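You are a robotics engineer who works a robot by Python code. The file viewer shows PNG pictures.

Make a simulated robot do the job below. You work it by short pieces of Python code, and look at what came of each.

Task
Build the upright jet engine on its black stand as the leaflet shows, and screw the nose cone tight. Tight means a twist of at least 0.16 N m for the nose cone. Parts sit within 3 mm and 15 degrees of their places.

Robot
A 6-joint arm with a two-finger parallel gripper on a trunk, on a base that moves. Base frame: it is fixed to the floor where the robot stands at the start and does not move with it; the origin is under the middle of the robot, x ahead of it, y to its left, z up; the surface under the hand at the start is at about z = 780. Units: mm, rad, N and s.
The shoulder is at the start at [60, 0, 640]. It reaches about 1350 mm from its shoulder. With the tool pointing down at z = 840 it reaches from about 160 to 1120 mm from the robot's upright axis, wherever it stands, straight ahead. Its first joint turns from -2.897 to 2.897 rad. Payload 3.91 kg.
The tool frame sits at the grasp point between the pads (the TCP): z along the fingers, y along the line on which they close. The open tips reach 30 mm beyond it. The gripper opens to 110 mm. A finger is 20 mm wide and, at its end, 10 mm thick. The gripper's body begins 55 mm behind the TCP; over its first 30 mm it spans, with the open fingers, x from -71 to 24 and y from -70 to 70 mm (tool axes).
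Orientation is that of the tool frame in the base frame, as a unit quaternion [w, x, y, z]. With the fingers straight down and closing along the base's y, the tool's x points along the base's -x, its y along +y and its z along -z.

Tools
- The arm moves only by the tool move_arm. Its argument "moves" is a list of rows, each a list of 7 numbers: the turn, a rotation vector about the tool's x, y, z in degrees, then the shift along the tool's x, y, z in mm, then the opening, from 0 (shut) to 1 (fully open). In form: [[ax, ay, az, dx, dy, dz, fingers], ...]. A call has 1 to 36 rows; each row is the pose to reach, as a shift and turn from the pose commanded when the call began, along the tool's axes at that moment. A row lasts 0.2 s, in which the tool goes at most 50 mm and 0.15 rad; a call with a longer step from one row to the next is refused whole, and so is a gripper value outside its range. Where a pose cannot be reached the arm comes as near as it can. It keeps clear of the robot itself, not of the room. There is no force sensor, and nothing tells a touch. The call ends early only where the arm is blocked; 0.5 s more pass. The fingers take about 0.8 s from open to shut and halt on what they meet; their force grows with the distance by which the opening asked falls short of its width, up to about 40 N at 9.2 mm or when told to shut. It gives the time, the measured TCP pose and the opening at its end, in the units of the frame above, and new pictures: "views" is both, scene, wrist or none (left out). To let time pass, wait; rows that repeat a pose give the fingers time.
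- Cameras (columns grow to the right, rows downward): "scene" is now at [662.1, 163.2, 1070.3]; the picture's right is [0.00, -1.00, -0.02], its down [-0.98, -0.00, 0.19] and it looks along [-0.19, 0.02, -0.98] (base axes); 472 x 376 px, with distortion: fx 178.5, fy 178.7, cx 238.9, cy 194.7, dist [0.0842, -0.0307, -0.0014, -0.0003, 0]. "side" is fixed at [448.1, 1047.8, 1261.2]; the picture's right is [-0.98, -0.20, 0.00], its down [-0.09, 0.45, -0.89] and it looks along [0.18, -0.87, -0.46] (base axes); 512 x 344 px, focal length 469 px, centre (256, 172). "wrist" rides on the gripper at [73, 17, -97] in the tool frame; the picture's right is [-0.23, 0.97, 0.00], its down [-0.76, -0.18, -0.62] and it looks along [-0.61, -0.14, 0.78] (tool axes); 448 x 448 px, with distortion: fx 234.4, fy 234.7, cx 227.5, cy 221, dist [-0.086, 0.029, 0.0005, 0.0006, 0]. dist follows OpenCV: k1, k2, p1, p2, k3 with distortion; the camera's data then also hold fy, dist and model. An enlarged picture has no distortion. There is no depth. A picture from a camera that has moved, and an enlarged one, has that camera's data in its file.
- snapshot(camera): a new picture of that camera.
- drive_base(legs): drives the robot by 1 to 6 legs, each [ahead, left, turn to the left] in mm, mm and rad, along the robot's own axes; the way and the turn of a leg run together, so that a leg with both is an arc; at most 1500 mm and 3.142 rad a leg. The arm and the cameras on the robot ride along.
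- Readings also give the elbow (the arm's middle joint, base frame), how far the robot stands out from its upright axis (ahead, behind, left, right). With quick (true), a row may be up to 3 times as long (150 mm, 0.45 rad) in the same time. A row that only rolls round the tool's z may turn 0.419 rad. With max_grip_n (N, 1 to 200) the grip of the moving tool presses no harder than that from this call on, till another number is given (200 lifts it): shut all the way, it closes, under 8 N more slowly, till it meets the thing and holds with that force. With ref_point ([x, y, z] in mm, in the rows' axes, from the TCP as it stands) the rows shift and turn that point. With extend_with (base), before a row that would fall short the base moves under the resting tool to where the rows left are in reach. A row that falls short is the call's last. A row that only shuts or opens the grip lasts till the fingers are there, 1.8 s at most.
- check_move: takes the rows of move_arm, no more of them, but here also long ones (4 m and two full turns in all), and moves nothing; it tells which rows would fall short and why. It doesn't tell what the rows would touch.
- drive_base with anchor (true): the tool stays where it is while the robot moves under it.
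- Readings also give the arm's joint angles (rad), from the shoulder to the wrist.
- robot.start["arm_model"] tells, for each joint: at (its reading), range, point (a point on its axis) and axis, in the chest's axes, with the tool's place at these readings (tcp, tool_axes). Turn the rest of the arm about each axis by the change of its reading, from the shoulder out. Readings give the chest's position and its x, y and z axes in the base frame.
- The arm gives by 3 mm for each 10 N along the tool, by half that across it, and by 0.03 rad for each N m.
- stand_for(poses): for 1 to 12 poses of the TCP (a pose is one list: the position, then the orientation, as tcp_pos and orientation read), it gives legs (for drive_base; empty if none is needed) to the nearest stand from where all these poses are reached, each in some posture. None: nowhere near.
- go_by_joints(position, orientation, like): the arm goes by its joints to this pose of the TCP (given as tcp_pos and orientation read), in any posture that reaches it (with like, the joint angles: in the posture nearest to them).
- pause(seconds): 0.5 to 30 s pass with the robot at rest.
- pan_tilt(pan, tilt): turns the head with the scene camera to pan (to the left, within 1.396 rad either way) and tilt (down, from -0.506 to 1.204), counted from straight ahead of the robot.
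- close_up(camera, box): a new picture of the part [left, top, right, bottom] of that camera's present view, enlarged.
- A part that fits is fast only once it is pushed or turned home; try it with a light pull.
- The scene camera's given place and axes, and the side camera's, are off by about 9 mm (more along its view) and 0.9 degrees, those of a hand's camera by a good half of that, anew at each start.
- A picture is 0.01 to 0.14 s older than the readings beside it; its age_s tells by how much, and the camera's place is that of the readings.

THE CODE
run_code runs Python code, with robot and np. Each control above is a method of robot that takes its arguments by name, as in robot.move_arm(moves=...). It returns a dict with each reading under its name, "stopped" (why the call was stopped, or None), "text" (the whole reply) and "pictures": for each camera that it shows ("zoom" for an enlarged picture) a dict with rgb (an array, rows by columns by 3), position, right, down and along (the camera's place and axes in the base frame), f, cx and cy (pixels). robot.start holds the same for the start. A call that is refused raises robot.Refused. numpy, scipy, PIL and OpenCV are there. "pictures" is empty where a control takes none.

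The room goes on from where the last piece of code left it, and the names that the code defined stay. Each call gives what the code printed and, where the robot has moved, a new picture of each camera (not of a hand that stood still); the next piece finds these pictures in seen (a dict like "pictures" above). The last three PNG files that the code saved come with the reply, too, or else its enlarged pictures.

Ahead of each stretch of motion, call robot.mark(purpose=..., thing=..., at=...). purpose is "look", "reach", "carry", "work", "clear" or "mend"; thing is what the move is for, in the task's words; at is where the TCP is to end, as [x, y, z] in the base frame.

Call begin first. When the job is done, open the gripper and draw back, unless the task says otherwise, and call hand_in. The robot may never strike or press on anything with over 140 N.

Request:
begin()

```text
The code runs in /workdir/runs/start0.
t: 0.0
tcp_pos: [571.5, 160.6, 1047.0]
orientation: [-0.001, 0.0, 1.0, 0.0]
grip_width: 110.0
joint angles: [-0.305, -0.103, 0.0, 1.724, 0.0, 1.518, 0.305]
elbow: [44.8, -5.1, 1233.7]
robot x, y, heading: [-1.3, 2.2, -0.002]
stands out: [692.0, 305.0, 305.0, 305.0]
chest position: [61.4, 0.9, 638.7]
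chest axes: [[1.0, 0.0, -0.0025], [0.0, 1.0, -0.0005], [0.0025, 0.0005, 1.0]]
head pan, tilt: [0.024, 0.188]
at 0 s; pictures: scene, wrist, side
```

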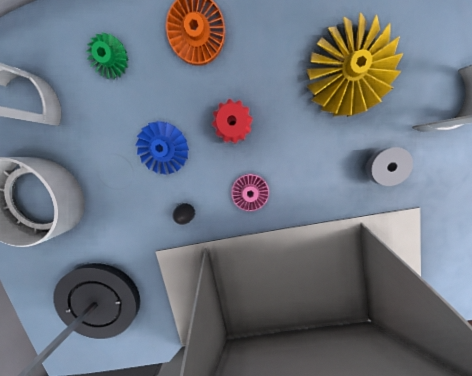

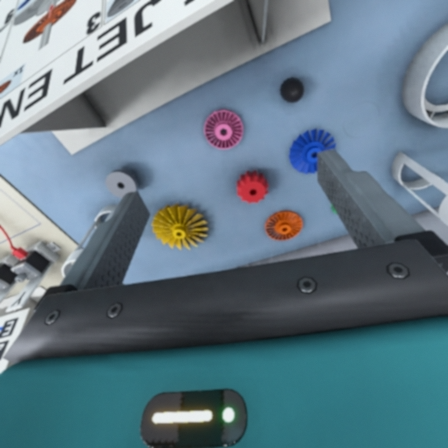

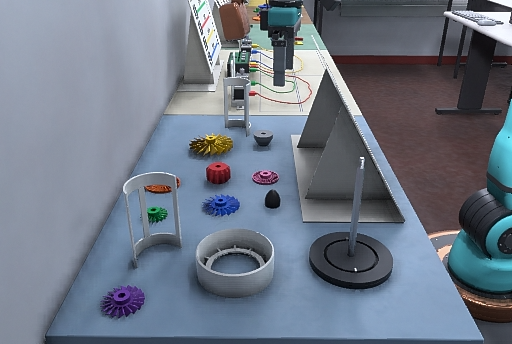

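```python
import os, json
print(os.getcwd(), os.listdir('.'))
for k,v in robot.start.items():
    if k!='pictures': print(k, ':', v)
for c,p in robot.start['pictures'].items():
    print(c, {k:(v if k!='rgb' else v.shape) for k,v in p.items()})
print([m for m in dir(robot) if not m.startswith('_')])
```

```text
/workdir/runs/start0 ['now.json', '.link', '.new', '.mark', '.shown', 'printed.txt', 'pics']
stopped : None
text : t: 0.0
tcp_pos: [571.5, 160.6, 1047.0]
orientation: [-0.001, 0.0, 1.0, 0.0]
grip_width: 110.0
joint angles: [-0.305, -0.103, 0.0, 1.724, 0.0, 1.518, 0.305]
elbow: [44.8, -5.1, 1233.7]
robot x, y, heading: [-1.3, 2.2, -0.002]
stands out: [692.0, 305.0, 305.0, 305.0]
chest position: [61.4, 0.9, 638.7]
chest axes: [[1.0, 0.0, -0.0025], [0.0, 1.0, -0.0005], [0.0025, 0.0005, 1.0]]
head pan, tilt: [0.024, 0.188]
t : 0.0
tcp_pos : [571.5, 160.6, 1047.0]
orientation : [-0.001, 0.0, 1.0, 0.0]
grip_width : 110.0
joint angles : [-0.305, -0.103, 0.0, 1.724, 0.0, 1.518, 0.305]
elbow : [44.8, -5.1, 1233.7]
robot x, y, heading : [-1.3, 2.2, -0.002]
stands out : [692.0, 305.0, 305.0, 305.0]
chest position : [61.4, 0.9, 638.7]
chest axes : [[1.0, 0.0, -0.0025], [0.0, 1.0, -0.0005], [0.0025, 0.0005, 1.0]]
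head pan, tilt : [0.024, 0.188]
arm_model : {'at': [-0.30473, -0.10367, 0.0, 1.72508, -0.00052, 1.51896, 0.30473], 'range': [[-2.86234, 2.86234], [-1.46608, 2.05949], [0.0, 0.0], [0.03491, 2.56563], [-2.86234, 2.86234], [-2.00713, 2.00713], [-3.00197, 3.00197]], 'point': [[-1.2, -0.2, -149.3], [-1.6, -0.3, 0.7], [-19.6, -5.9, 177.5], [-17.7, -5.2, 595.0], [151.2, 47.9, 632.8], [505.8, 159.5, 615.0], [506.0, 159.5, 545.0]], 'axis': [[0.0025, 0.0005, -1.0], [-0.3001, 0.9539, -0.0003], [0.0, 0.0, 0.0], [-0.3001, 0.9539, -0.0003], [0.9528, 0.2997, -0.0479], [-0.3001, 0.9539, -0.0008], [0.004, 0.0004, -1.0]], 'slides': [False, False, False, False, False, False, False], 'tcp': [506.6, 159.6, 410.0], 'tool_axes': [[-1.0, -0.0001, -0.004], [-0.0001, 1.0, 0.0004], [0.004, 0.0004, -1.0]]}
scene {'position': array([ 662.1,  163.2, 1070.3]), 'right': array([ 0.    , -0.9997, -0.024 ]), 'down': array([-0.9821, -0.0045,  0.1883]), 'along': array([-0.1883,  0.0235, -0.9818]), 'f': 178.5, 'cx': 238.9, 'cy': 194.7, 'fy': 178.7, 'dist': array([ 0.0842, -0.0307, -0.0014, -0.0003,  0.    ]), 'model': 'radial', 'age_s': 0.083, 'rgb': (376, 472, 3)}
wrist {'position': array([ 498.8,  177.9, 1143. ]), 'right': array([ 2.276e-01,  9.738e-01, -7.000e-04]), 'down': array([ 0.7621, -0.1776,  0.6227]), 'along': array([ 0.6062, -0.1422, -0.7825]), 'f': 234.4, 'cx': 227.5, 'cy': 221.0, 'fy': 234.7, 'dist': array([-0.086 ,  0.029 ,  0.0005,  0.0006,  0.    ]), 'model': 'radial', 'age_s': 0.089, 'rgb': (448, 448, 3)}
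side {'position': array([ 448.1, 1047.8, 1261.2]), 'right': array([-0.9802, -0.1982,  0.    ]), 'down': array([-0.0912,  0.4509, -0.8879]), 'along': array([ 0.176 , -0.8703, -0.4601]), 'f': 469.0, 'cx': 256.0, 'cy': 172.0, 'age_s': 0.116, 'rgb': (344, 512, 3)}
['Refused', 'start']
at 0 s; pictures: none, as the robot has not moved
```

```python
from PIL import Image
import cv2
def save(p,name,scale=1):
    im=Image.fromarray(p['rgb'] if isinstance(p,dict) else p)
    if scale!=1: im=im.resize((int(im.width*scale),int(im.height*scale)),Image.BICUBIC)
    im.save(name)
r=robot.close_up(camera='side',box=[80,130,420,344])
print(r['text']); z=r['pictures']['zoom']; print({k:(v if k!='rgb' else v.shape) for k,v in z.items()})
save(z,'a.png')
r=robot.close_up(camera='wrist',box=[0,0,250,150])
z=r['pictures']['zoom'];save(z,'b.png')
print({k:(v if k!='rgb' else v.shape) for k,v in z.items()})
r=robot.close_up(camera='side',box=[150,0,450,200])
z=r['pictures']['zoom'];save(z,'c.png')
```

```text
1.51 times; it has an f, cx and cy of its own
{'position': array([ 448.1, 1047.8, 1261.2]), 'right': array([-0.9802, -0.1982,  0.    ]), 'down': array([-0.0912,  0.4509, -0.8879]), 'along': array([ 0.176 , -0.8703, -0.4601]), 'f': 706.2, 'cx': 265.0, 'cy': 85.0, 'age_s': 0.116, 'rgb': (344, 512, 3)}
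{'position': array([ 498.8,  177.9, 1143. ]), 'right': array([ 2.276e-01,  9.738e-01, -7.000e-04]), 'down': array([ 0.7621, -0.1776,  0.6227]), 'along': array([ 0.6062, -0.1422, -0.7825]), 'f': 392.6, 'cx': 408.1, 'cy': 410.9, 'age_s': 0.089, 'rgb': (448, 448, 3)}
at 0 s; pictures: a.png, b.png, c.png
```

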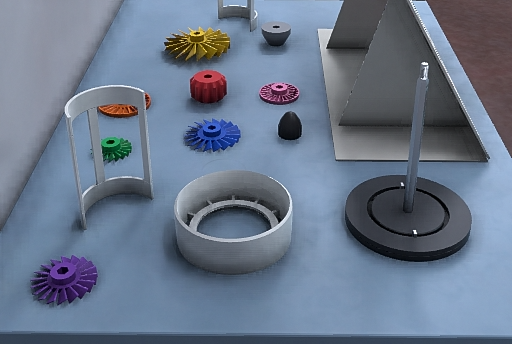

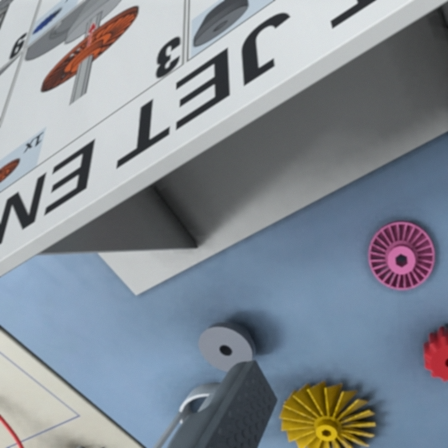

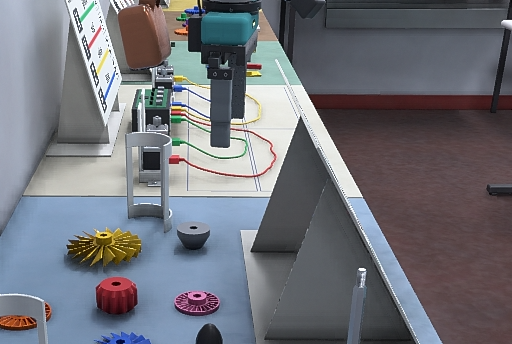

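```python
def Kd(p):
    K=np.array([[p['f'],0,p['cx']],[0,p.get('fy',p['f']),p['cy']],[0,0,1.]])
    return K,np.array(p.get('dist',np.zeros(5)),float)
def Rcam(p):
    R=np.array([p['right'],p['down'],p['along']],float).T
    U,S,Vt=np.linalg.svd(R); return U@Vt
def ray(p,uv):
    K,d=Kd(p)
    uv=np.array(uv,float).reshape(-1,1,2)
    n=cv2.undistortPointsIter(uv,K,d,None,None,(3,100,1e-9)).reshape(-1,2)
    v=np.c_[n,np.ones(len(n))]@Rcam(p).T
    return v/np.linalg.norm(v,axis=1,keepdims=True)
def onz(p,uv,z):
    v=ray(p,uv); o=np.array(p['position'],float)
    return (o+v*((z-o[2])/v[:,2])[:,None]).squeeze()
def proj(p,X):
    K,d=Kd(p); X=np.array(X,float).reshape(-1,3)
    c=(X-np.array(p['position']))@Rcam(p)
    return cv2.projectPoints(c,np.zeros(3),np.zeros(3),K,d)[0].reshape(-1,2).squeeze()
def tri(obs):
    A=np.zeros((3,3));b=np.zeros(3)
    for p,uv in obs:
        v=ray(p,uv)[0];M=np.eye(3)-np.outer(v,v);A+=M;b+=M@p['position']
    X=np.linalg.solve(A,b)
    return X,[np.round(proj(p,X)-np.array(uv),1) for p,uv in obs]
np.set_printoptions(precision=2,suppress=True,linewidth=150)
S0=robot.start['pictures']
sc,wr,sd=S0['scene'],S0['wrist'],S0['side']
pts={'red':[(232,120),(253,185),(218,164)],'pink':[(250,194),(224,131),(265,173)],'yellow':[(360,62),(179,234),(211,138)],'blue':[(159,148),(314,154),(221,198)],'grey':[(392,167),(121,185),(263,133)]}
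for k,v in pts.items():
    print(k,tri(list(zip([sc,wr,sd],v))), tri([(sc,v[0]),(sd,v[2])])[0],tri([(sc,v[0]),(wr,v[1])])[0])
print('plate corners',onz(sc,[(156,251),(419,208)],783),onz(sd,[(302,221),(404,221),(292,137)],783))
print('table',onz(sd,[(45,338),(490,338),(163,115),(365,115)],780))
print('stand',onz(sd,[(351,257)],795),onz(sc,[(94,303)],795))
print('purple',onz(sd,[(121,295)],800))
save(sc,'a.png',2.5);save(sd,'b.png',2.5);save(wr,'c.png',2.2)
```

```text
red (array([707.46, 175.96, 806.95]), [array([2.2, 6.6]), array([2., 6.]), array([0.3, 1.8])]) [711.08 177.95 812.6 ] [725.12 178.01 757.67]
pink (array([608.08, 149.54, 785.31]), [array([1.5, 0.4]), array([1.9, 1.1]), array([0.7, 0.3])]) [609.09 152.11 787.33] [607.51 149.3  780.56]
yellow (array([776.2 ,  15.15, 799.78]), [array([-0.7,  5.7]), array([0.2, 0.5]), array([-1.9, -0.5])]) [776.24  16.13 800.87] [791.21   5.08 779.83]
blue (array([674.47, 283.41, 791.91]), [array([4.5, 3.4]), array([3.4, 1.9]), array([-0.8,  0.2])]) [675.42 287.3  794.95] [677.41 286.64 783.86]
grey (array([650.39, -46.77, 796.79]), [array([-1.5,  0.1]), array([-0.6,  1. ]), array([0.3, 0.1])]) [651.03 -48.84 796.33] [650.2  -47.51 795.65]
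plate corners [[ 507.41  313.12  783.  ]
 [ 587.   -108.33  783.  ]] [[508.93 318.93 783.  ]
 [324.53 281.64 783.  ]
 [578.71 -68.35 783.  ]]
table [[ 811.44  661.57  780.  ]
 [ 233.5   544.69  780.  ]
 [ 969.31 -162.59  780.  ]
 [ 392.44 -279.25  780.  ]]
stand [418.76 425.65 795.  ] [418.51 418.72 795.  ]
purple [737.1  585.24 800.  ]
at 0 s; pictures: a.png, b.png, c.png
```

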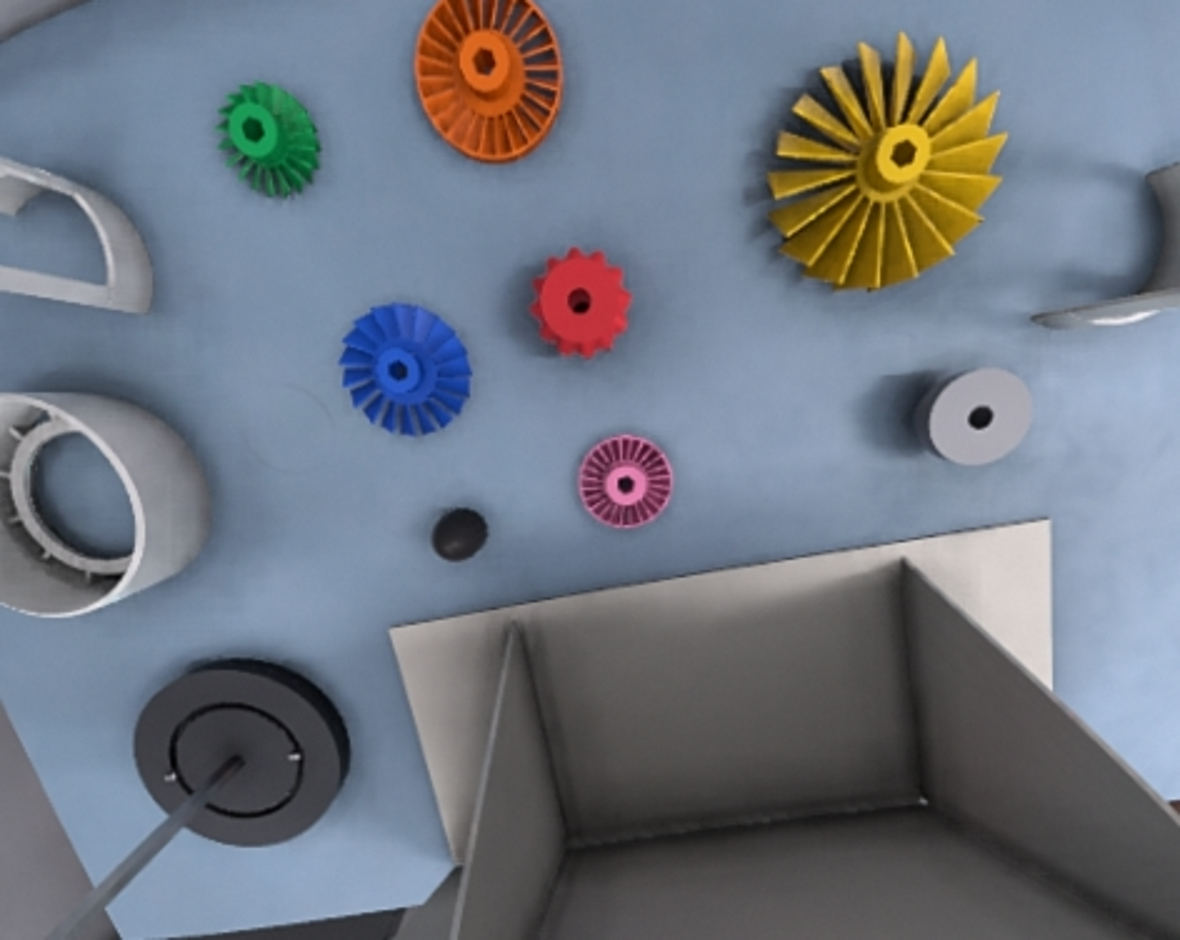

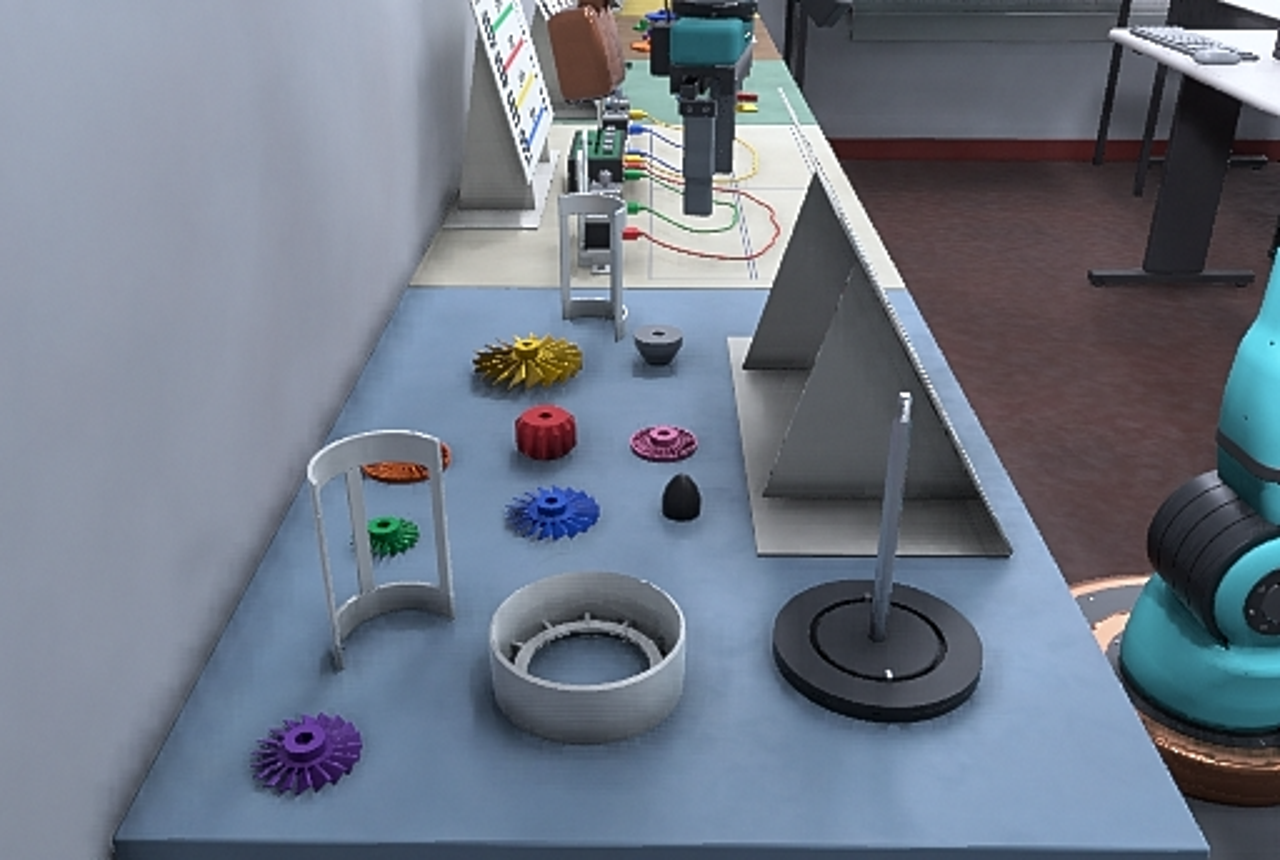

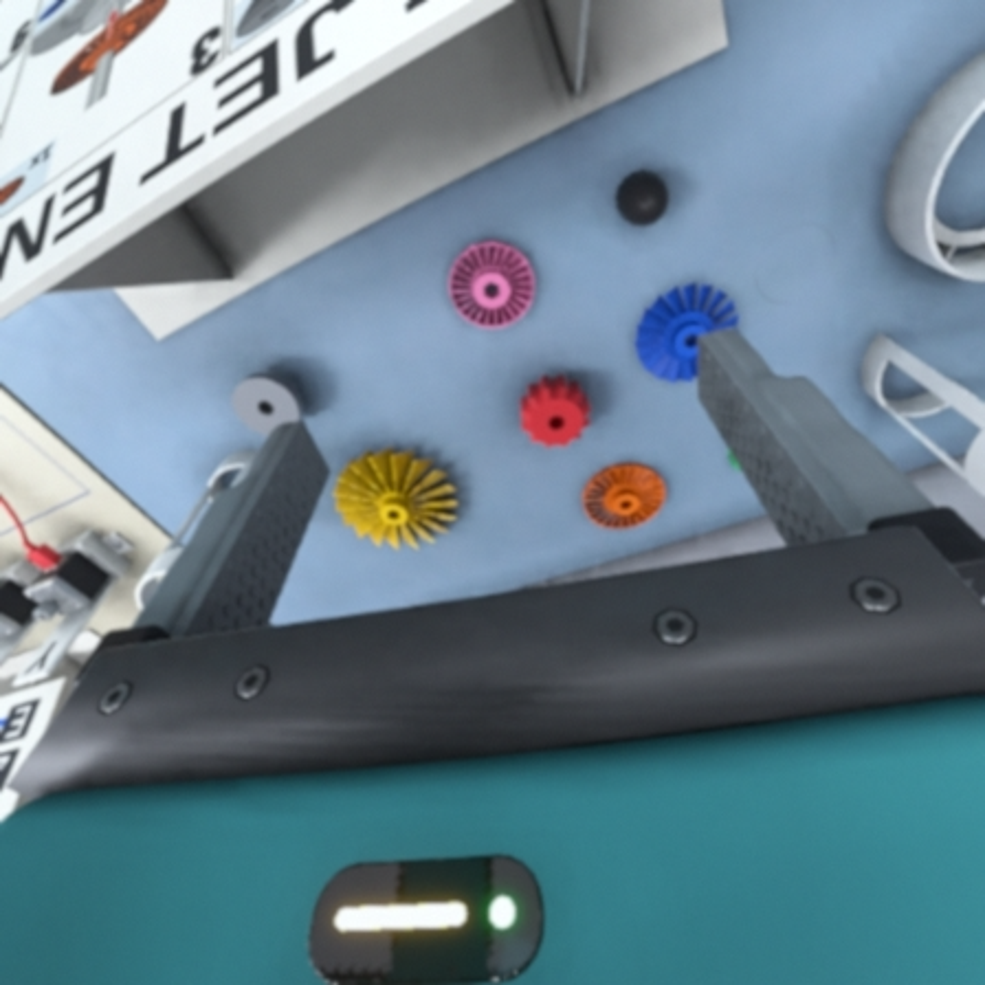

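```python
def cu(cam,c,half,name=None,scale=2):
    W,H={'scene':(472,376),'side':(512,344),'wrist':(448,448)}[cam]
    hx=half; hy=half*H/W
    x0=min(max(c[0]-hx,0),W-2*hx); y0=min(max(c[1]-hy,0),H-2*hy)
    box=[int(round(x0)),int(round(y0)),int(round(x0+2*hx)),int(round(y0+2*hy))]
    z=robot.close_up(camera=cam,box=box)['pictures']['zoom']
    if name: save(z,name,scale)
    return z
z1=cu('side',(362,175),42,'a.png')
z2=cu('side',(351,258),50,'b.png')
z3=cu('scene',(95,302),50,'c.png')
for z in (z1,z2,z3): print({k:(v if k!='rgb' else v.shape) for k,v in z.items()})
```

```text
{'position': array([ 448.1, 1047.8, 1261.2]), 'right': array([-0.98, -0.2 ,  0.  ]), 'down': array([-0.09,  0.45, -0.89]), 'along': array([ 0.18, -0.87, -0.46]), 'f': 2858.5, 'cx': -390.1, 'cy': 153.7, 'age_s': 0.116, 'rgb': (344, 512, 3)}
{'position': array([ 448.1, 1047.8, 1261.2]), 'right': array([-0.98, -0.2 ,  0.  ]), 'down': array([-0.09,  0.45, -0.89]), 'along': array([ 0.18, -0.87, -0.46]), 'f': 2372.4, 'cx': -224.6, 'cy': -263.1, 'age_s': 0.116, 'rgb': (344, 512, 3)}
{'position': array([ 662.1,  163.2, 1070.3]), 'right': array([ 0.  , -1.  , -0.02]), 'down': array([-0.98, -0.  ,  0.19]), 'along': array([-0.19,  0.02, -0.98]), 'f': 875.3, 'cx': 906.5, 'cy': -313.4, 'age_s': 0.083, 'rgb': (376, 472, 3)}
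at 0 s; pictures: a.png, b.png, c.png
```

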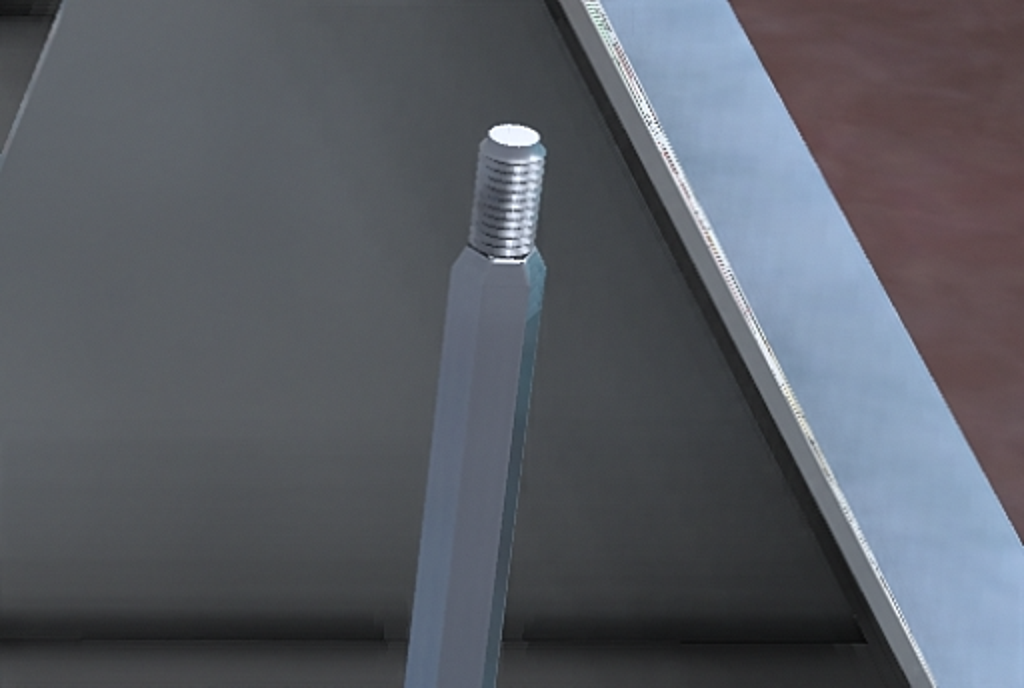

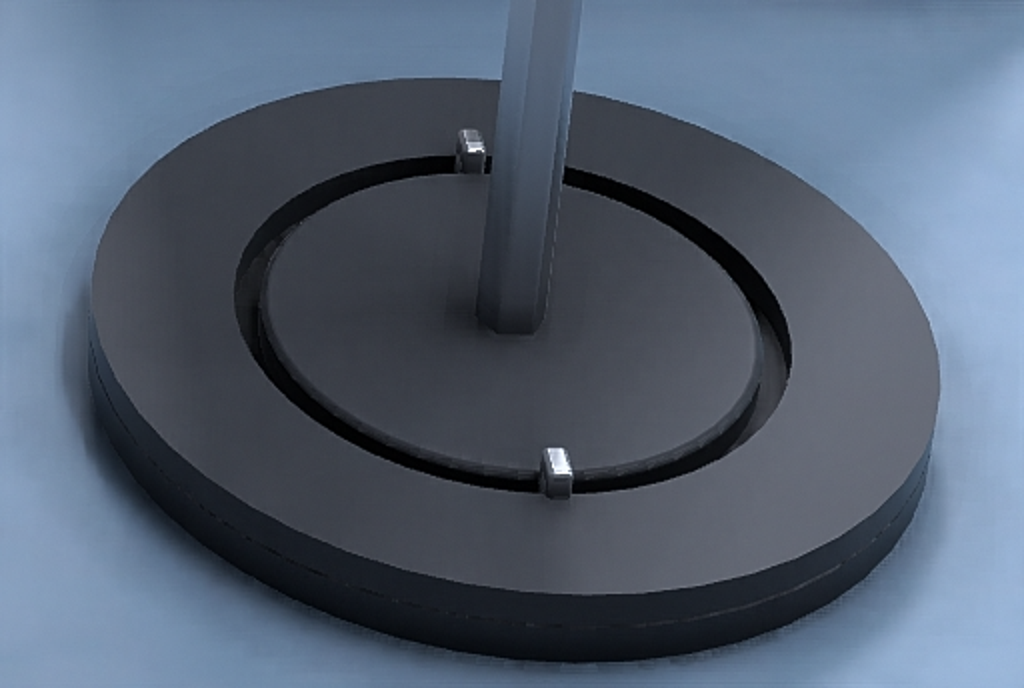

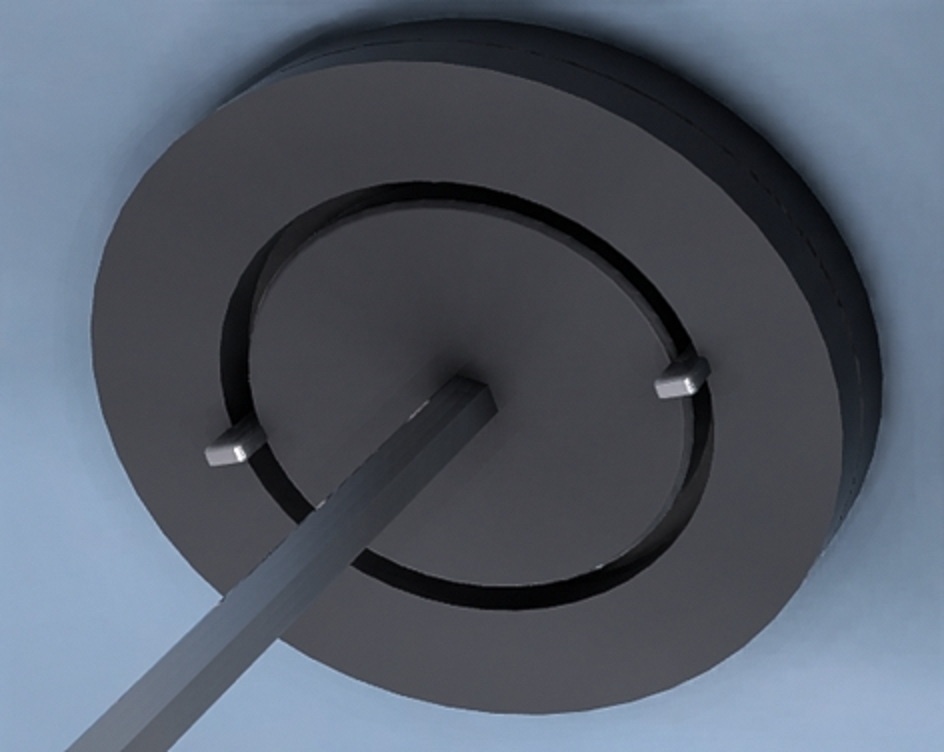

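```python
def tile(ims,cols):
    ims=[i['rgb'] if isinstance(i,dict) else i for i in ims]
    h=max(i.shape[0] for i in ims);w=max(i.shape[1] for i in ims)
    rows=(len(ims)+cols-1)//cols
    T=np.zeros((rows*h,cols*w,3),np.uint8)
    for k,i in enumerate(ims): T[(k//cols)*h:(k//cols)*h+i.shape[0],(k%cols)*w:(k%cols)*w+i.shape[1]]=i
    return T
SC0={};SD0={}
for k,c,h in [('grey',(390,167),40),('orange',(196,32),44),('pink',(250,192),40),('red',(232,120),40),('green',(108,56),40),('blue',(162,148),40),('yellow',(354,64),70),('nose',(184,213),40),('ring',(42,200),62)]:
    SC0[k]=cu('scene',c,h)
for k,c,h in [('grey',(263,137),43),('orange',(160,183),43),('pink',(265,177),43),('red',(218,172),43),('green',(155,213),43),('blue',(221,205),43),('yellow',(211,143),43),('purple',(122,300),43),('ring',(235,262),56)]:
    SD0[k]=cu('side',c,h)
save(tile(list(SC0.values()),3),'a.png');save(tile(list(SD0.values()),3),'b.png')
SD0['caseA']=cu('side',(152,220),80);SD0['caseB']=cu('side',(237,106),52)
SC0['caseA']=cu('scene',(40,95),50);SC0['caseB']=cu('scene',(440,100),50)
save(tile([SD0['caseA'],SD0['caseB'],SC0['caseA'],SC0['caseB']],2),'c.png',1.5)
```

```text
at 0 s; pictures: a.png, b.png, c.png
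```

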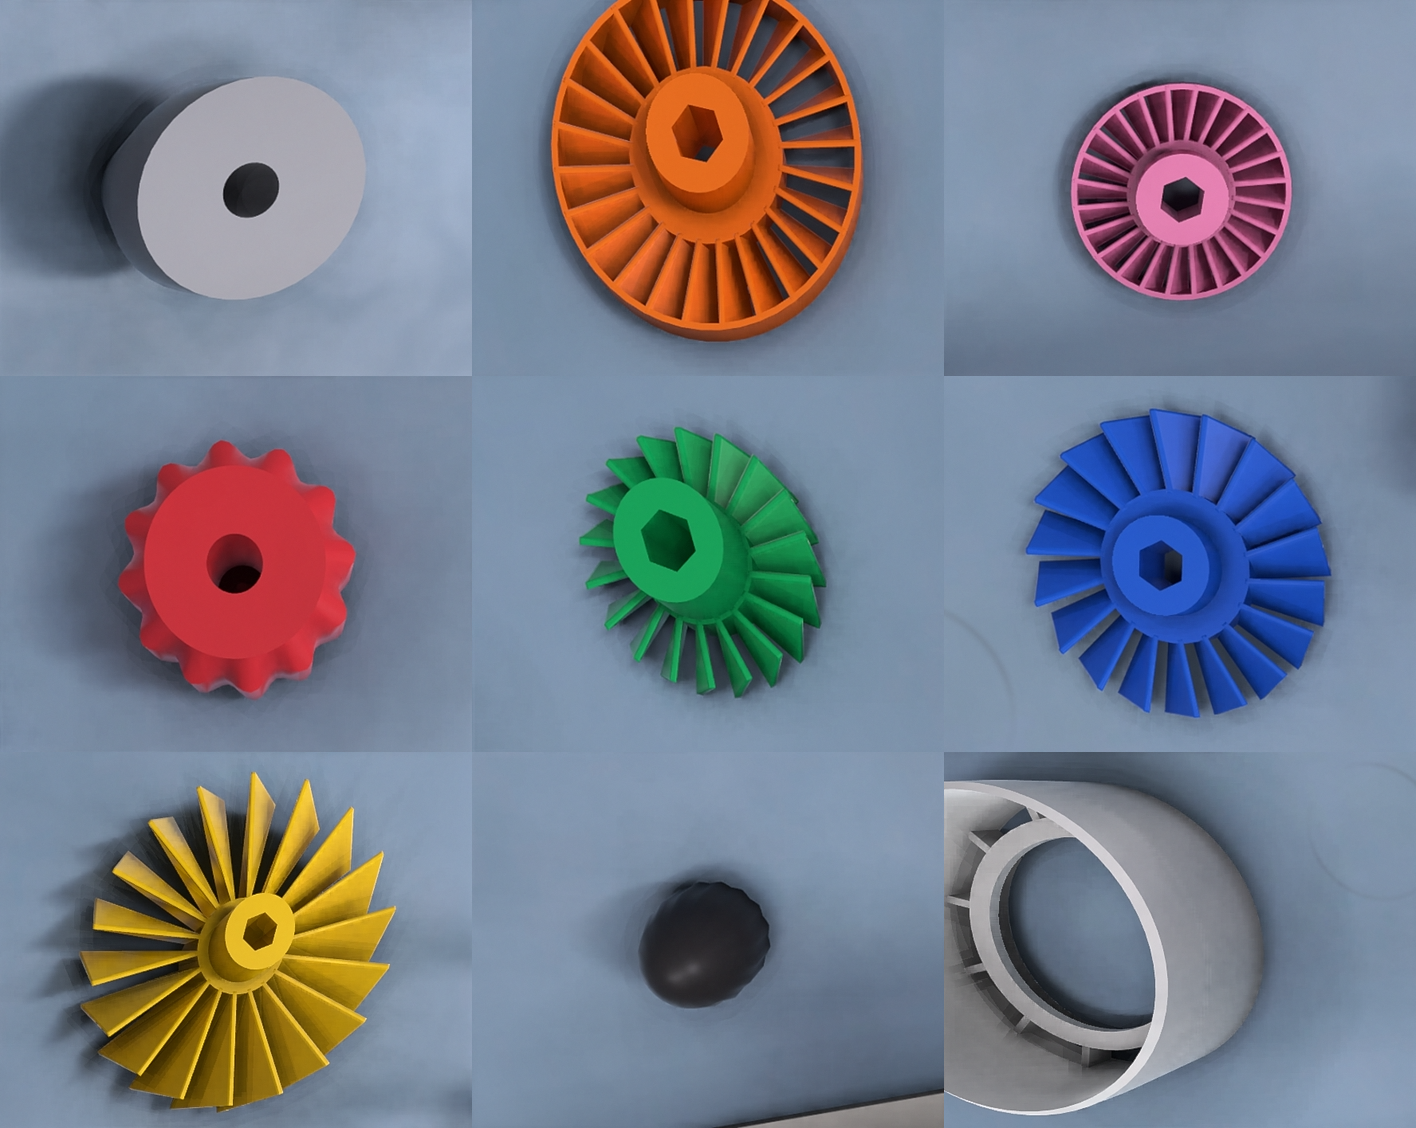

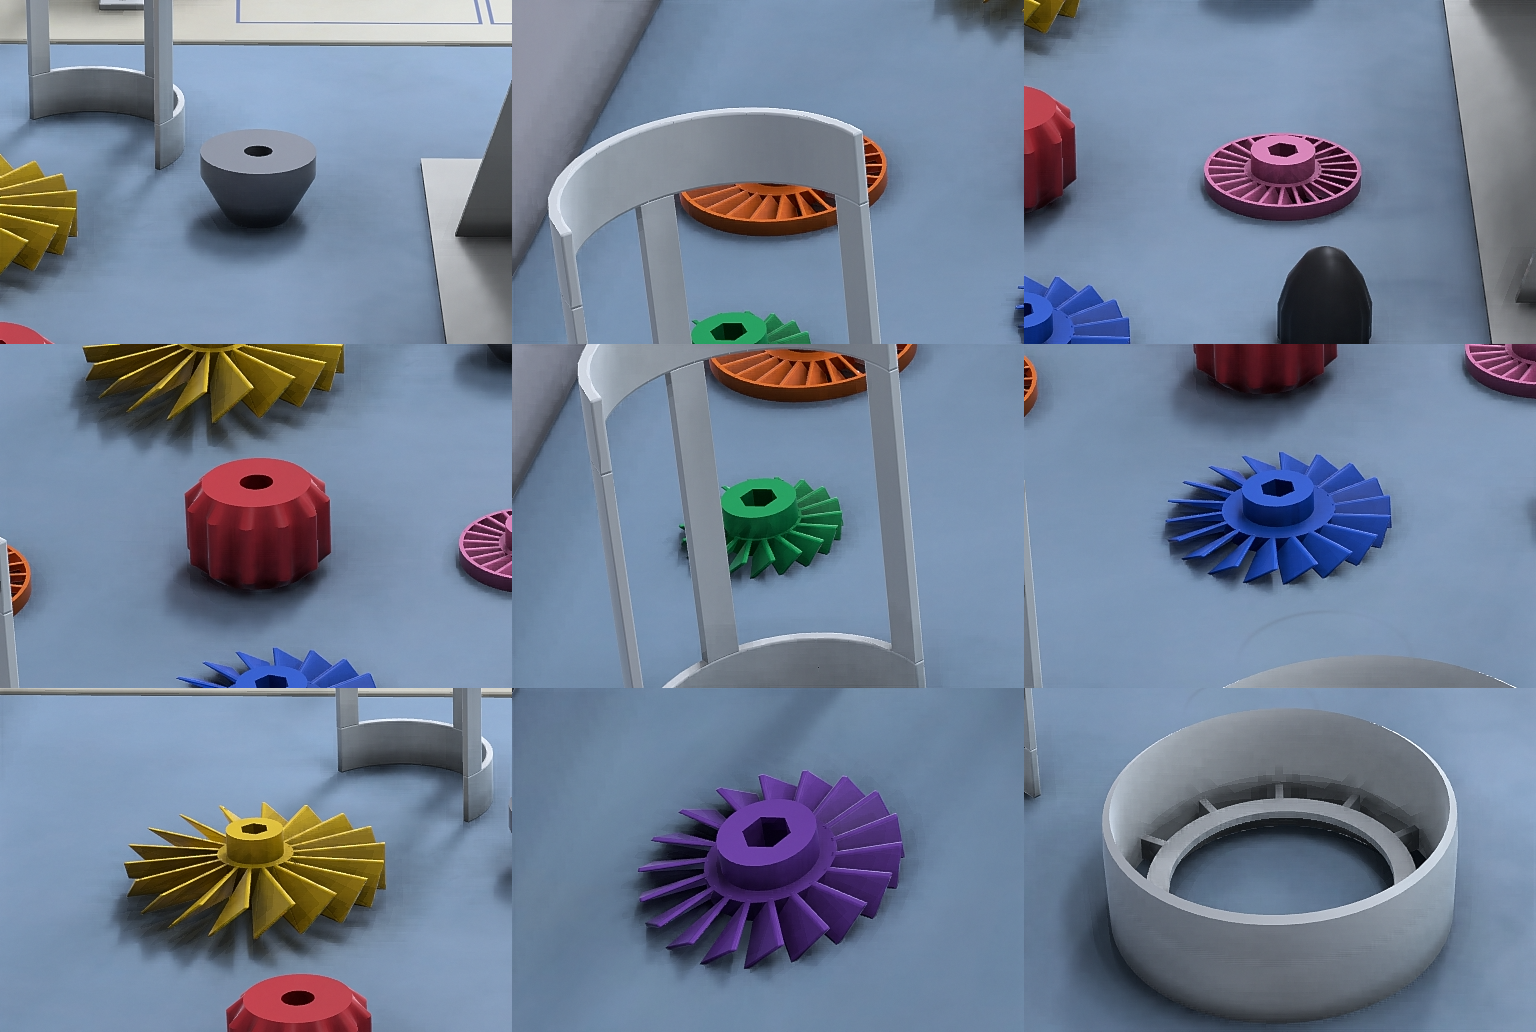

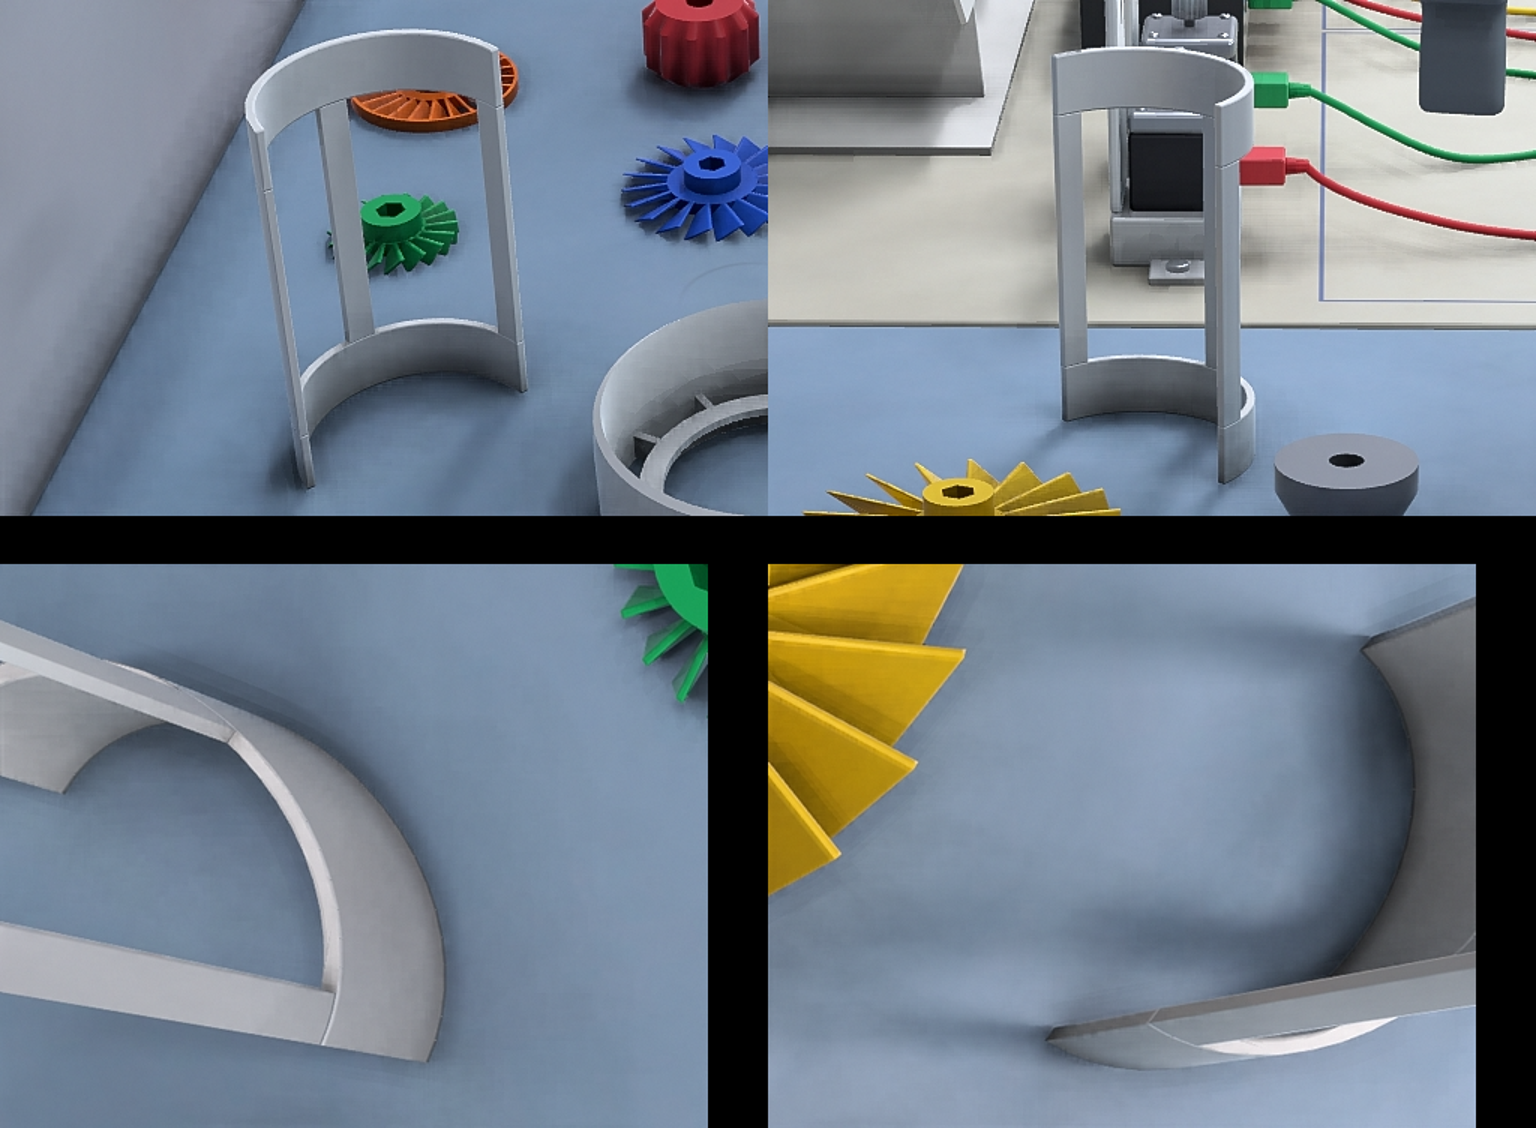

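```python
from scipy.spatial.transform import Rotation as Rot, Slerp
from scipy.optimize import least_squares
TA=0.2
U=np.array([np.cos(TA),np.sin(TA),0]);V=np.array([-np.sin(TA),np.cos(TA),0]);Z=np.array([0,0,1.])
def uvz(X): X=np.array(X,float);return np.stack([X@U,X@V,X[...,2]],-1)
def xyz(u,v,z): return u*U+v*V+z*Z
R0=np.diag([-1.,1,-1])
def Rz(a): return Rot.from_rotvec([0,0,a]).as_matrix()
def Rtool(yaw,lean=0): # lean>0: fingers point ahead (away from the camera side)
    return Rz(yaw)@Rot.from_rotvec([0,-lean,0]).as_matrix()@R0
def q2R(q): return Rot.from_quat([q[1],q[2],q[3],q[0]]).as_matrix()
def R2q(R): q=Rot.from_matrix(R).as_quat();return [q[3],q[0],q[1],q[2]]
# leaflet top edge: wrist rays and side ray in the u-z plane
for uv in [(0,143),(117,71),(233,0)]:
    a=uvz(ray(wr,uv)[0]);oa=uvz(wr['position']);b=uvz(ray(sd,(313,36))[0]);ob=uvz(sd['position'])
    for vv in(-210,):
        P=ob+b*(vv-ob[1])/b[1]
        print(uv,'side corner',P,'wrist at that z',oa+a*(P[2]-oa[2])/a[2])
# wrist camera in the tool frame
Rt=q2R(robot.start['orientation']);pt=np.array(robot.start['tcp_pos'])
Cw_R=Rt.T@Rcam(wr);Cw_p=Rt.T@(wr['position']-pt);print(Cw_R,Cw_p)
def wristcam(p,R):
    Rc=R@Cw_R
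    return dict(position=p+R@Cw_p,right=Rc[:,0],down=Rc[:,1],along=Rc[:,2],f=wr['f'],fy=wr['fy'],cx=wr['cx'],cy=wr['cy'],dist=wr['dist'])
LC=np.array([xyz(374,212,783),xyz(374,-210,783),xyz(511,-210,1035),xyz(511,212,1035)])
for p,yaw,lean in [(xyz(400,0,1130),0.2,0.2),(xyz(380,0,1150),0.2,0.3),(xyz(350,10,1160),0.3,0.35),(xyz(330,10,1170),0.3,0.45)]:
    print(p,yaw,lean,proj(wristcam(p,Rtool(yaw,lean)),LC).round().tolist())
```

```text
(0, 143) side corner [ 510.18 -210.   1033.49] wrist at that z [ 511.24  -43.38 1033.49]
(117, 71) side corner [ 510.18 -210.   1033.49] wrist at that z [ 513.45   30.4  1033.49]
(233, 0) side corner [ 510.18 -210.   1033.49] wrist at that z [ 513.63   82.1  1033.49]
[[-0.23 -0.76 -0.61]
 [ 0.97 -0.18 -0.14]
 [ 0.   -0.62  0.78]] [ 72.89  17.3  -95.85]
[ 392.03   79.47 1130.  ] 0.2 0.2 [[365.0, -16.0], [87.0, 68.0], [86.0, 246.0], [440.0, 181.0]]
[ 372.43   75.49 1150.  ] 0.2 0.3 [[362.0, -35.0], [84.0, 54.0], [97.0, 230.0], [420.0, 168.0]]
[ 341.04   79.33 1160.  ] 0.3 0.35 [[343.0, -2.0], [75.0, 46.0], [86.0, 224.0], [379.0, 185.0]]
[ 321.44   75.36 1170.  ] 0.3 0.45 [[341.0, -22.0], [67.0, 30.0], [91.0, 212.0], [368.0, 172.0]]
at 0 s; pictures: none, as the robot has not moved
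```

```python
mask=np.zeros((448,448),np.uint8)
cv2.fillPoly(mask,[np.array([(0,330),(45,290),(78,280),(128,190),(138,190),(152,213),(125,283),(355,247),(317,180),(317,150),(335,148),(368,172),(420,228),(448,228),(448,448),(0,448)])],1)
g=np.array([LC[0]+(LC[1]-LC[0])*a+(LC[3]-LC[0])*b for a in np.linspace(0,1,21) for b in np.linspace(0,0.88,12)])
res=[]
for u in range(260,441,20):
  for v in (-40,0,40):
    for z in range(1090,1231,20):
      for yaw in (0.2,0.35,0.5):
        for lean in (0,0.1,0.2,0.3,0.4):
            p=xyz(u,v,z);px=proj(wristcam(p,Rtool(yaw,lean)),g)
            if px.min()<12 or px.max()>436: continue
            if mask[px[:,1].astype(int),px[:,0].astype(int)].any(): continue
            res.append((np.linalg.norm(p-pt)+100*abs(yaw)+100*lean,u,v,z,yaw,lean,cv2.contourArea(cv2.convexHull(px.astype(np.float32)))))
res.sort();print(*res[:8],sep='\n');res.sort(key=lambda r:-r[-1]);print(*res[:5],sep='\n')

CMD={'p':pt.copy(),'R':R0.copy(),'g':1.0}
LOG=[]
def path_rows(wps,speed=200,wspeed=0.6,blend=True,minrows=2):
    """wps: list of (p,R,grip). smooth path from CMD; returns list of (p,R,g)"""
    P=[CMD['p']]+[np.array(w[0],float) for w in wps];Rs=[CMD['R']]+[w[1] for w in wps];G=[CMD['g']]+[w[2] for w in wps]
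    T=[0]
    for i in range(1,len(P)):
        sp=wps[i-1][3] if len(wps[i-1])>3 else speed
        d=np.linalg.norm(P[i]-P[i-1]);rv=Rot.from_matrix(Rs[i-1].T@Rs[i]).as_rotvec()
        T.append(T[-1]+max(d/sp,np.linalg.norm(rv)/wspeed,1e-3))
    T=np.array(T);P=np.array(P);sl=Slerp(T,Rot.from_matrix(np.array(Rs)))
    w=0.2 if blend else 0.0   # half width of the smoothing window
    n=max(minrows,int(np.ceil((T[-1]+2*w)/0.2)));out=[]
    for k in range(1,n+1):
        t=-w+(T[-1]+2*w)*k/n
        ts=np.clip(t+np.linspace(-w,w,9),0,T[-1])
        p=np.array([np.interp(ts,T,P[:,j]).mean() for j in range(3)])
        out.append((p,sl(ts).mean().as_matrix(),float(np.interp(ts,T,G).mean())))
    out[-1]=(P[-1],Rs[-1],G[-1])
    return out
def to_rows(poses):
    rows=[]
    for p,R,g in poses:
        rv=np.degrees(Rot.from_matrix(CMD['R'].T@R).as_rotvec());d=CMD['R'].T@(p-CMD['p'])
        rows.append([float(x) for x in (*rv,*d,min(1,max(0,g)))])
    return rows
def run_poses(poses,views='none',**kw):
    global LAST
    for i in range(0,len(poses),36):
        ch=poses[i:i+36]
        a=dict(moves=to_rows(ch),**kw)
        if views!='none' and i+36>=len(poses): a['views']=views
        r=robot.move_arm(**a);LAST=r
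        CMD.update(p=ch[-1][0].copy(),R=ch[-1][1].copy(),g=ch[-1][2])
        ep=np.array(r['tcp_pos'])-CMD['p'];er=np.degrees(Rot.from_matrix(q2R(r['orientation'])@CMD['R'].T).as_rotvec())
        LOG.append((dict(CMD),{k:v for k,v in r.items() if k!='pictures'}))
        print('t',r['t'],'tcp',r['tcp_pos'],'err',ep,'rot',er,'grip',r['grip_width'],'q',r['joint angles'],'stopped',r['stopped'])
        if r['stopped']: print(r['text']);break
    return r
def go(wps,views='none',speed=200,wspeed=0.6,blend=True,**kw):
    return run_poses(path_rows(wps,speed,wspeed,blend),views,**kw)
def check(wps):
    return robot.check_move(moves=to_rows([w[:3] for w in wps]))['text']
```

```text
(np.float64(228.7396797480639), 440, 40, 1190, 0.2, 0, 31019.925587080623)
(np.float64(233.26271940842906), 440, 0, 1190, 0.2, 0, 32443.19370751237)
(np.float64(242.91759441848524), 440, 40, 1210, 0.2, 0, 28179.81671618385)
(np.float64(247.1585074116273), 440, 0, 1210, 0.2, 0, 29408.86148902439)
(np.float64(257.93329716818596), 440, 40, 1230, 0.2, 0, 25708.461277568713)
(np.float64(261.9111148531178), 440, 0, 1230, 0.2, 0, 26777.2408003257)
(np.float64(271.18285700222964), 420, 40, 1230, 0.2, 0, 25168.671500692697)
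(np.float64(272.24932324514253), 440, -40, 1230, 0.2, 0, 27824.153964336452)
(np.float64(388.55601887115563), 320, 40, 1170, 0.5, 0.4, 43708.68732712192)
(np.float64(415.1711397936048), 300, 40, 1190, 0.5, 0.4, 37722.46231229717)
(np.float64(380.15849588794845), 340, 40, 1210, 0.5, 0.3, 35804.40497144417)
(np.float64(424.44920414716506), 300, 40, 1210, 0.5, 0.4, 35685.7945085196)
(np.float64(387.3364547270529), 320, 40, 1190, 0.5, 0.3, 35611.55553927731)
at 0 s; pictures: none, as the robot has not moved
```

```python
p=xyz(430,5,1190);R=Rtool(0.2,0.03)
print(check([(p,R,1)]))
robot.mark(purpose='look',thing='leaflet',at=p.tolist())
r=go([(p,R,1)],views='both')
W1=r['pictures']['wrist']
print(W1['position'],W1['along'])
save(W1,'a.png',2)
```

```text
every row is in reach
t 3.0 tcp [418.5, 90.8, 1189.3] err [-1.94  0.47 -0.7 ] rot [ 0.05  0.11 -0.09] grip 110.0 q [-0.244, -0.342, 0.0, 1.662, 0.0, 1.794, 0.047] stopped None
[ 341.5   91.2 1285.5] [ 0.64 -0.01 -0.77]
at 3 s; pictures: scene, wrist, side, a.png
```

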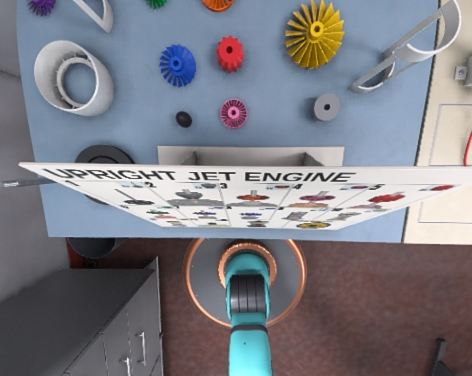

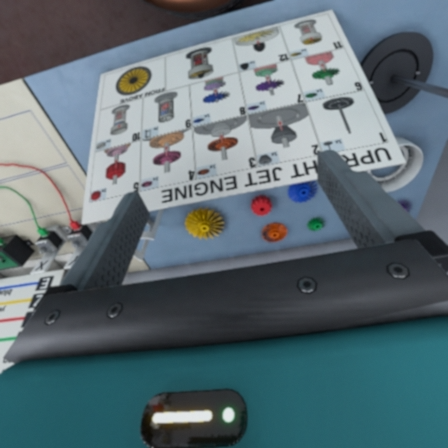

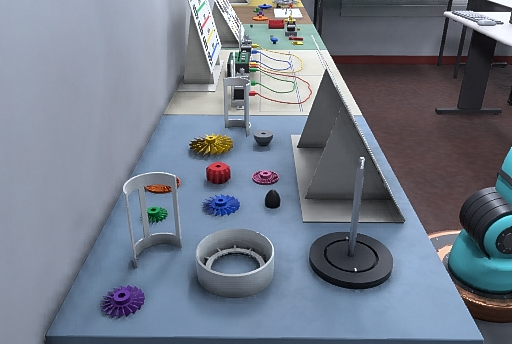

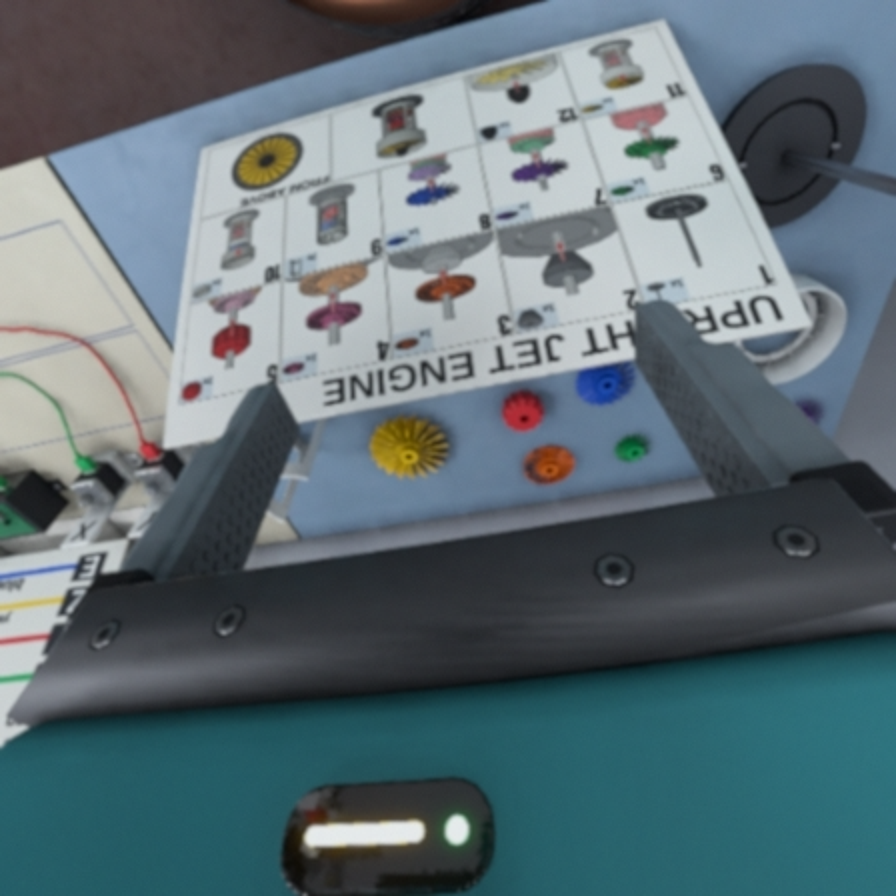

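```python
S1=r['pictures']['scene'];print({k:v for k,v in S1.items() if k!='rgb'})
Rt=q2R(r['orientation']);p1=np.array(r['tcp_pos'])
print('scene in tool',Rt.T@(S1['position']-p1),Rt.T@Rcam(S1), r['head pan, tilt'])
print('scene in tool0',q2R(robot.start['orientation']).T@(sc['position']-pt),q2R(robot.start['orientation']).T@Rcam(sc))
cor=np.array([(405,163),(83,223),(101,73),(332,10)],float) # TL,TR,BR,BL
n=ray(W1,cor)@Rcam(W1);n=n[:,:2]/n[:,2:]
Wd,Hd=1760,1200
Hm=cv2.getPerspectiveTransform(np.float32([(0,0),(Wd,0),(Wd,Hd),(0,Hd)]),np.float32(n))
out=np.zeros((Hd,Wd,3),np.uint8);best=np.full((Hd,Wd),1e9)
gx,gy=np.meshgrid(np.arange(Wd),np.arange(Hd));h=np.stack([gx,gy,np.ones_like(gx)],-1)@Hm.T;nx=h[...,0]/h[...,2];ny=h[...,1]/h[...,2]
for cx in range(115,400,55):
    for cy in range(40,230,55):
        z=cu('wrist',(cx,cy),38)
        mx=(nx*z['f']+z['cx']).astype(np.float32);my=(ny*z['f']+z['cy']).astype(np.float32)
        d=np.maximum(abs(mx-224),abs(my-224));m=(d<best)&(d<222)
        out[m]=cv2.remap(z['rgb'],mx,my,cv2.INTER_CUBIC)[m];best[m]=d[m]
save(out,'a.png');LEAF=out
save(out[780:,:900],'b.png',1.8);save(out[780:,700:],'c.png',1.6)
```

```text
{'position': array([ 506.4,  109.6, 1216.5]), 'right': array([ 0.2 , -0.98, -0.03]), 'down': array([-0.97, -0.2 ,  0.16]), 'along': array([-0.16, -0.01, -0.99]), 'f': 178.5, 'cx': 238.9, 'cy': 194.7, 'fy': 178.7, 'dist': array([ 0.08, -0.03, -0.  , -0.  ,  0.  ]), 'model': 'radial', 'age_s': 0.096}
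scene in tool [-90.61   1.14 -24.65] [[ 0.    0.98  0.19]
 [-1.   -0.    0.02]
 [ 0.02 -0.19  0.98]] [0.024, 0.188]
scene in tool0 [-90.55   2.6  -23.48] [[-0.    0.98  0.19]
 [-1.   -0.    0.02]
 [ 0.02 -0.19  0.98]]
at 3 s; pictures: a.png, b.png, c.png
```

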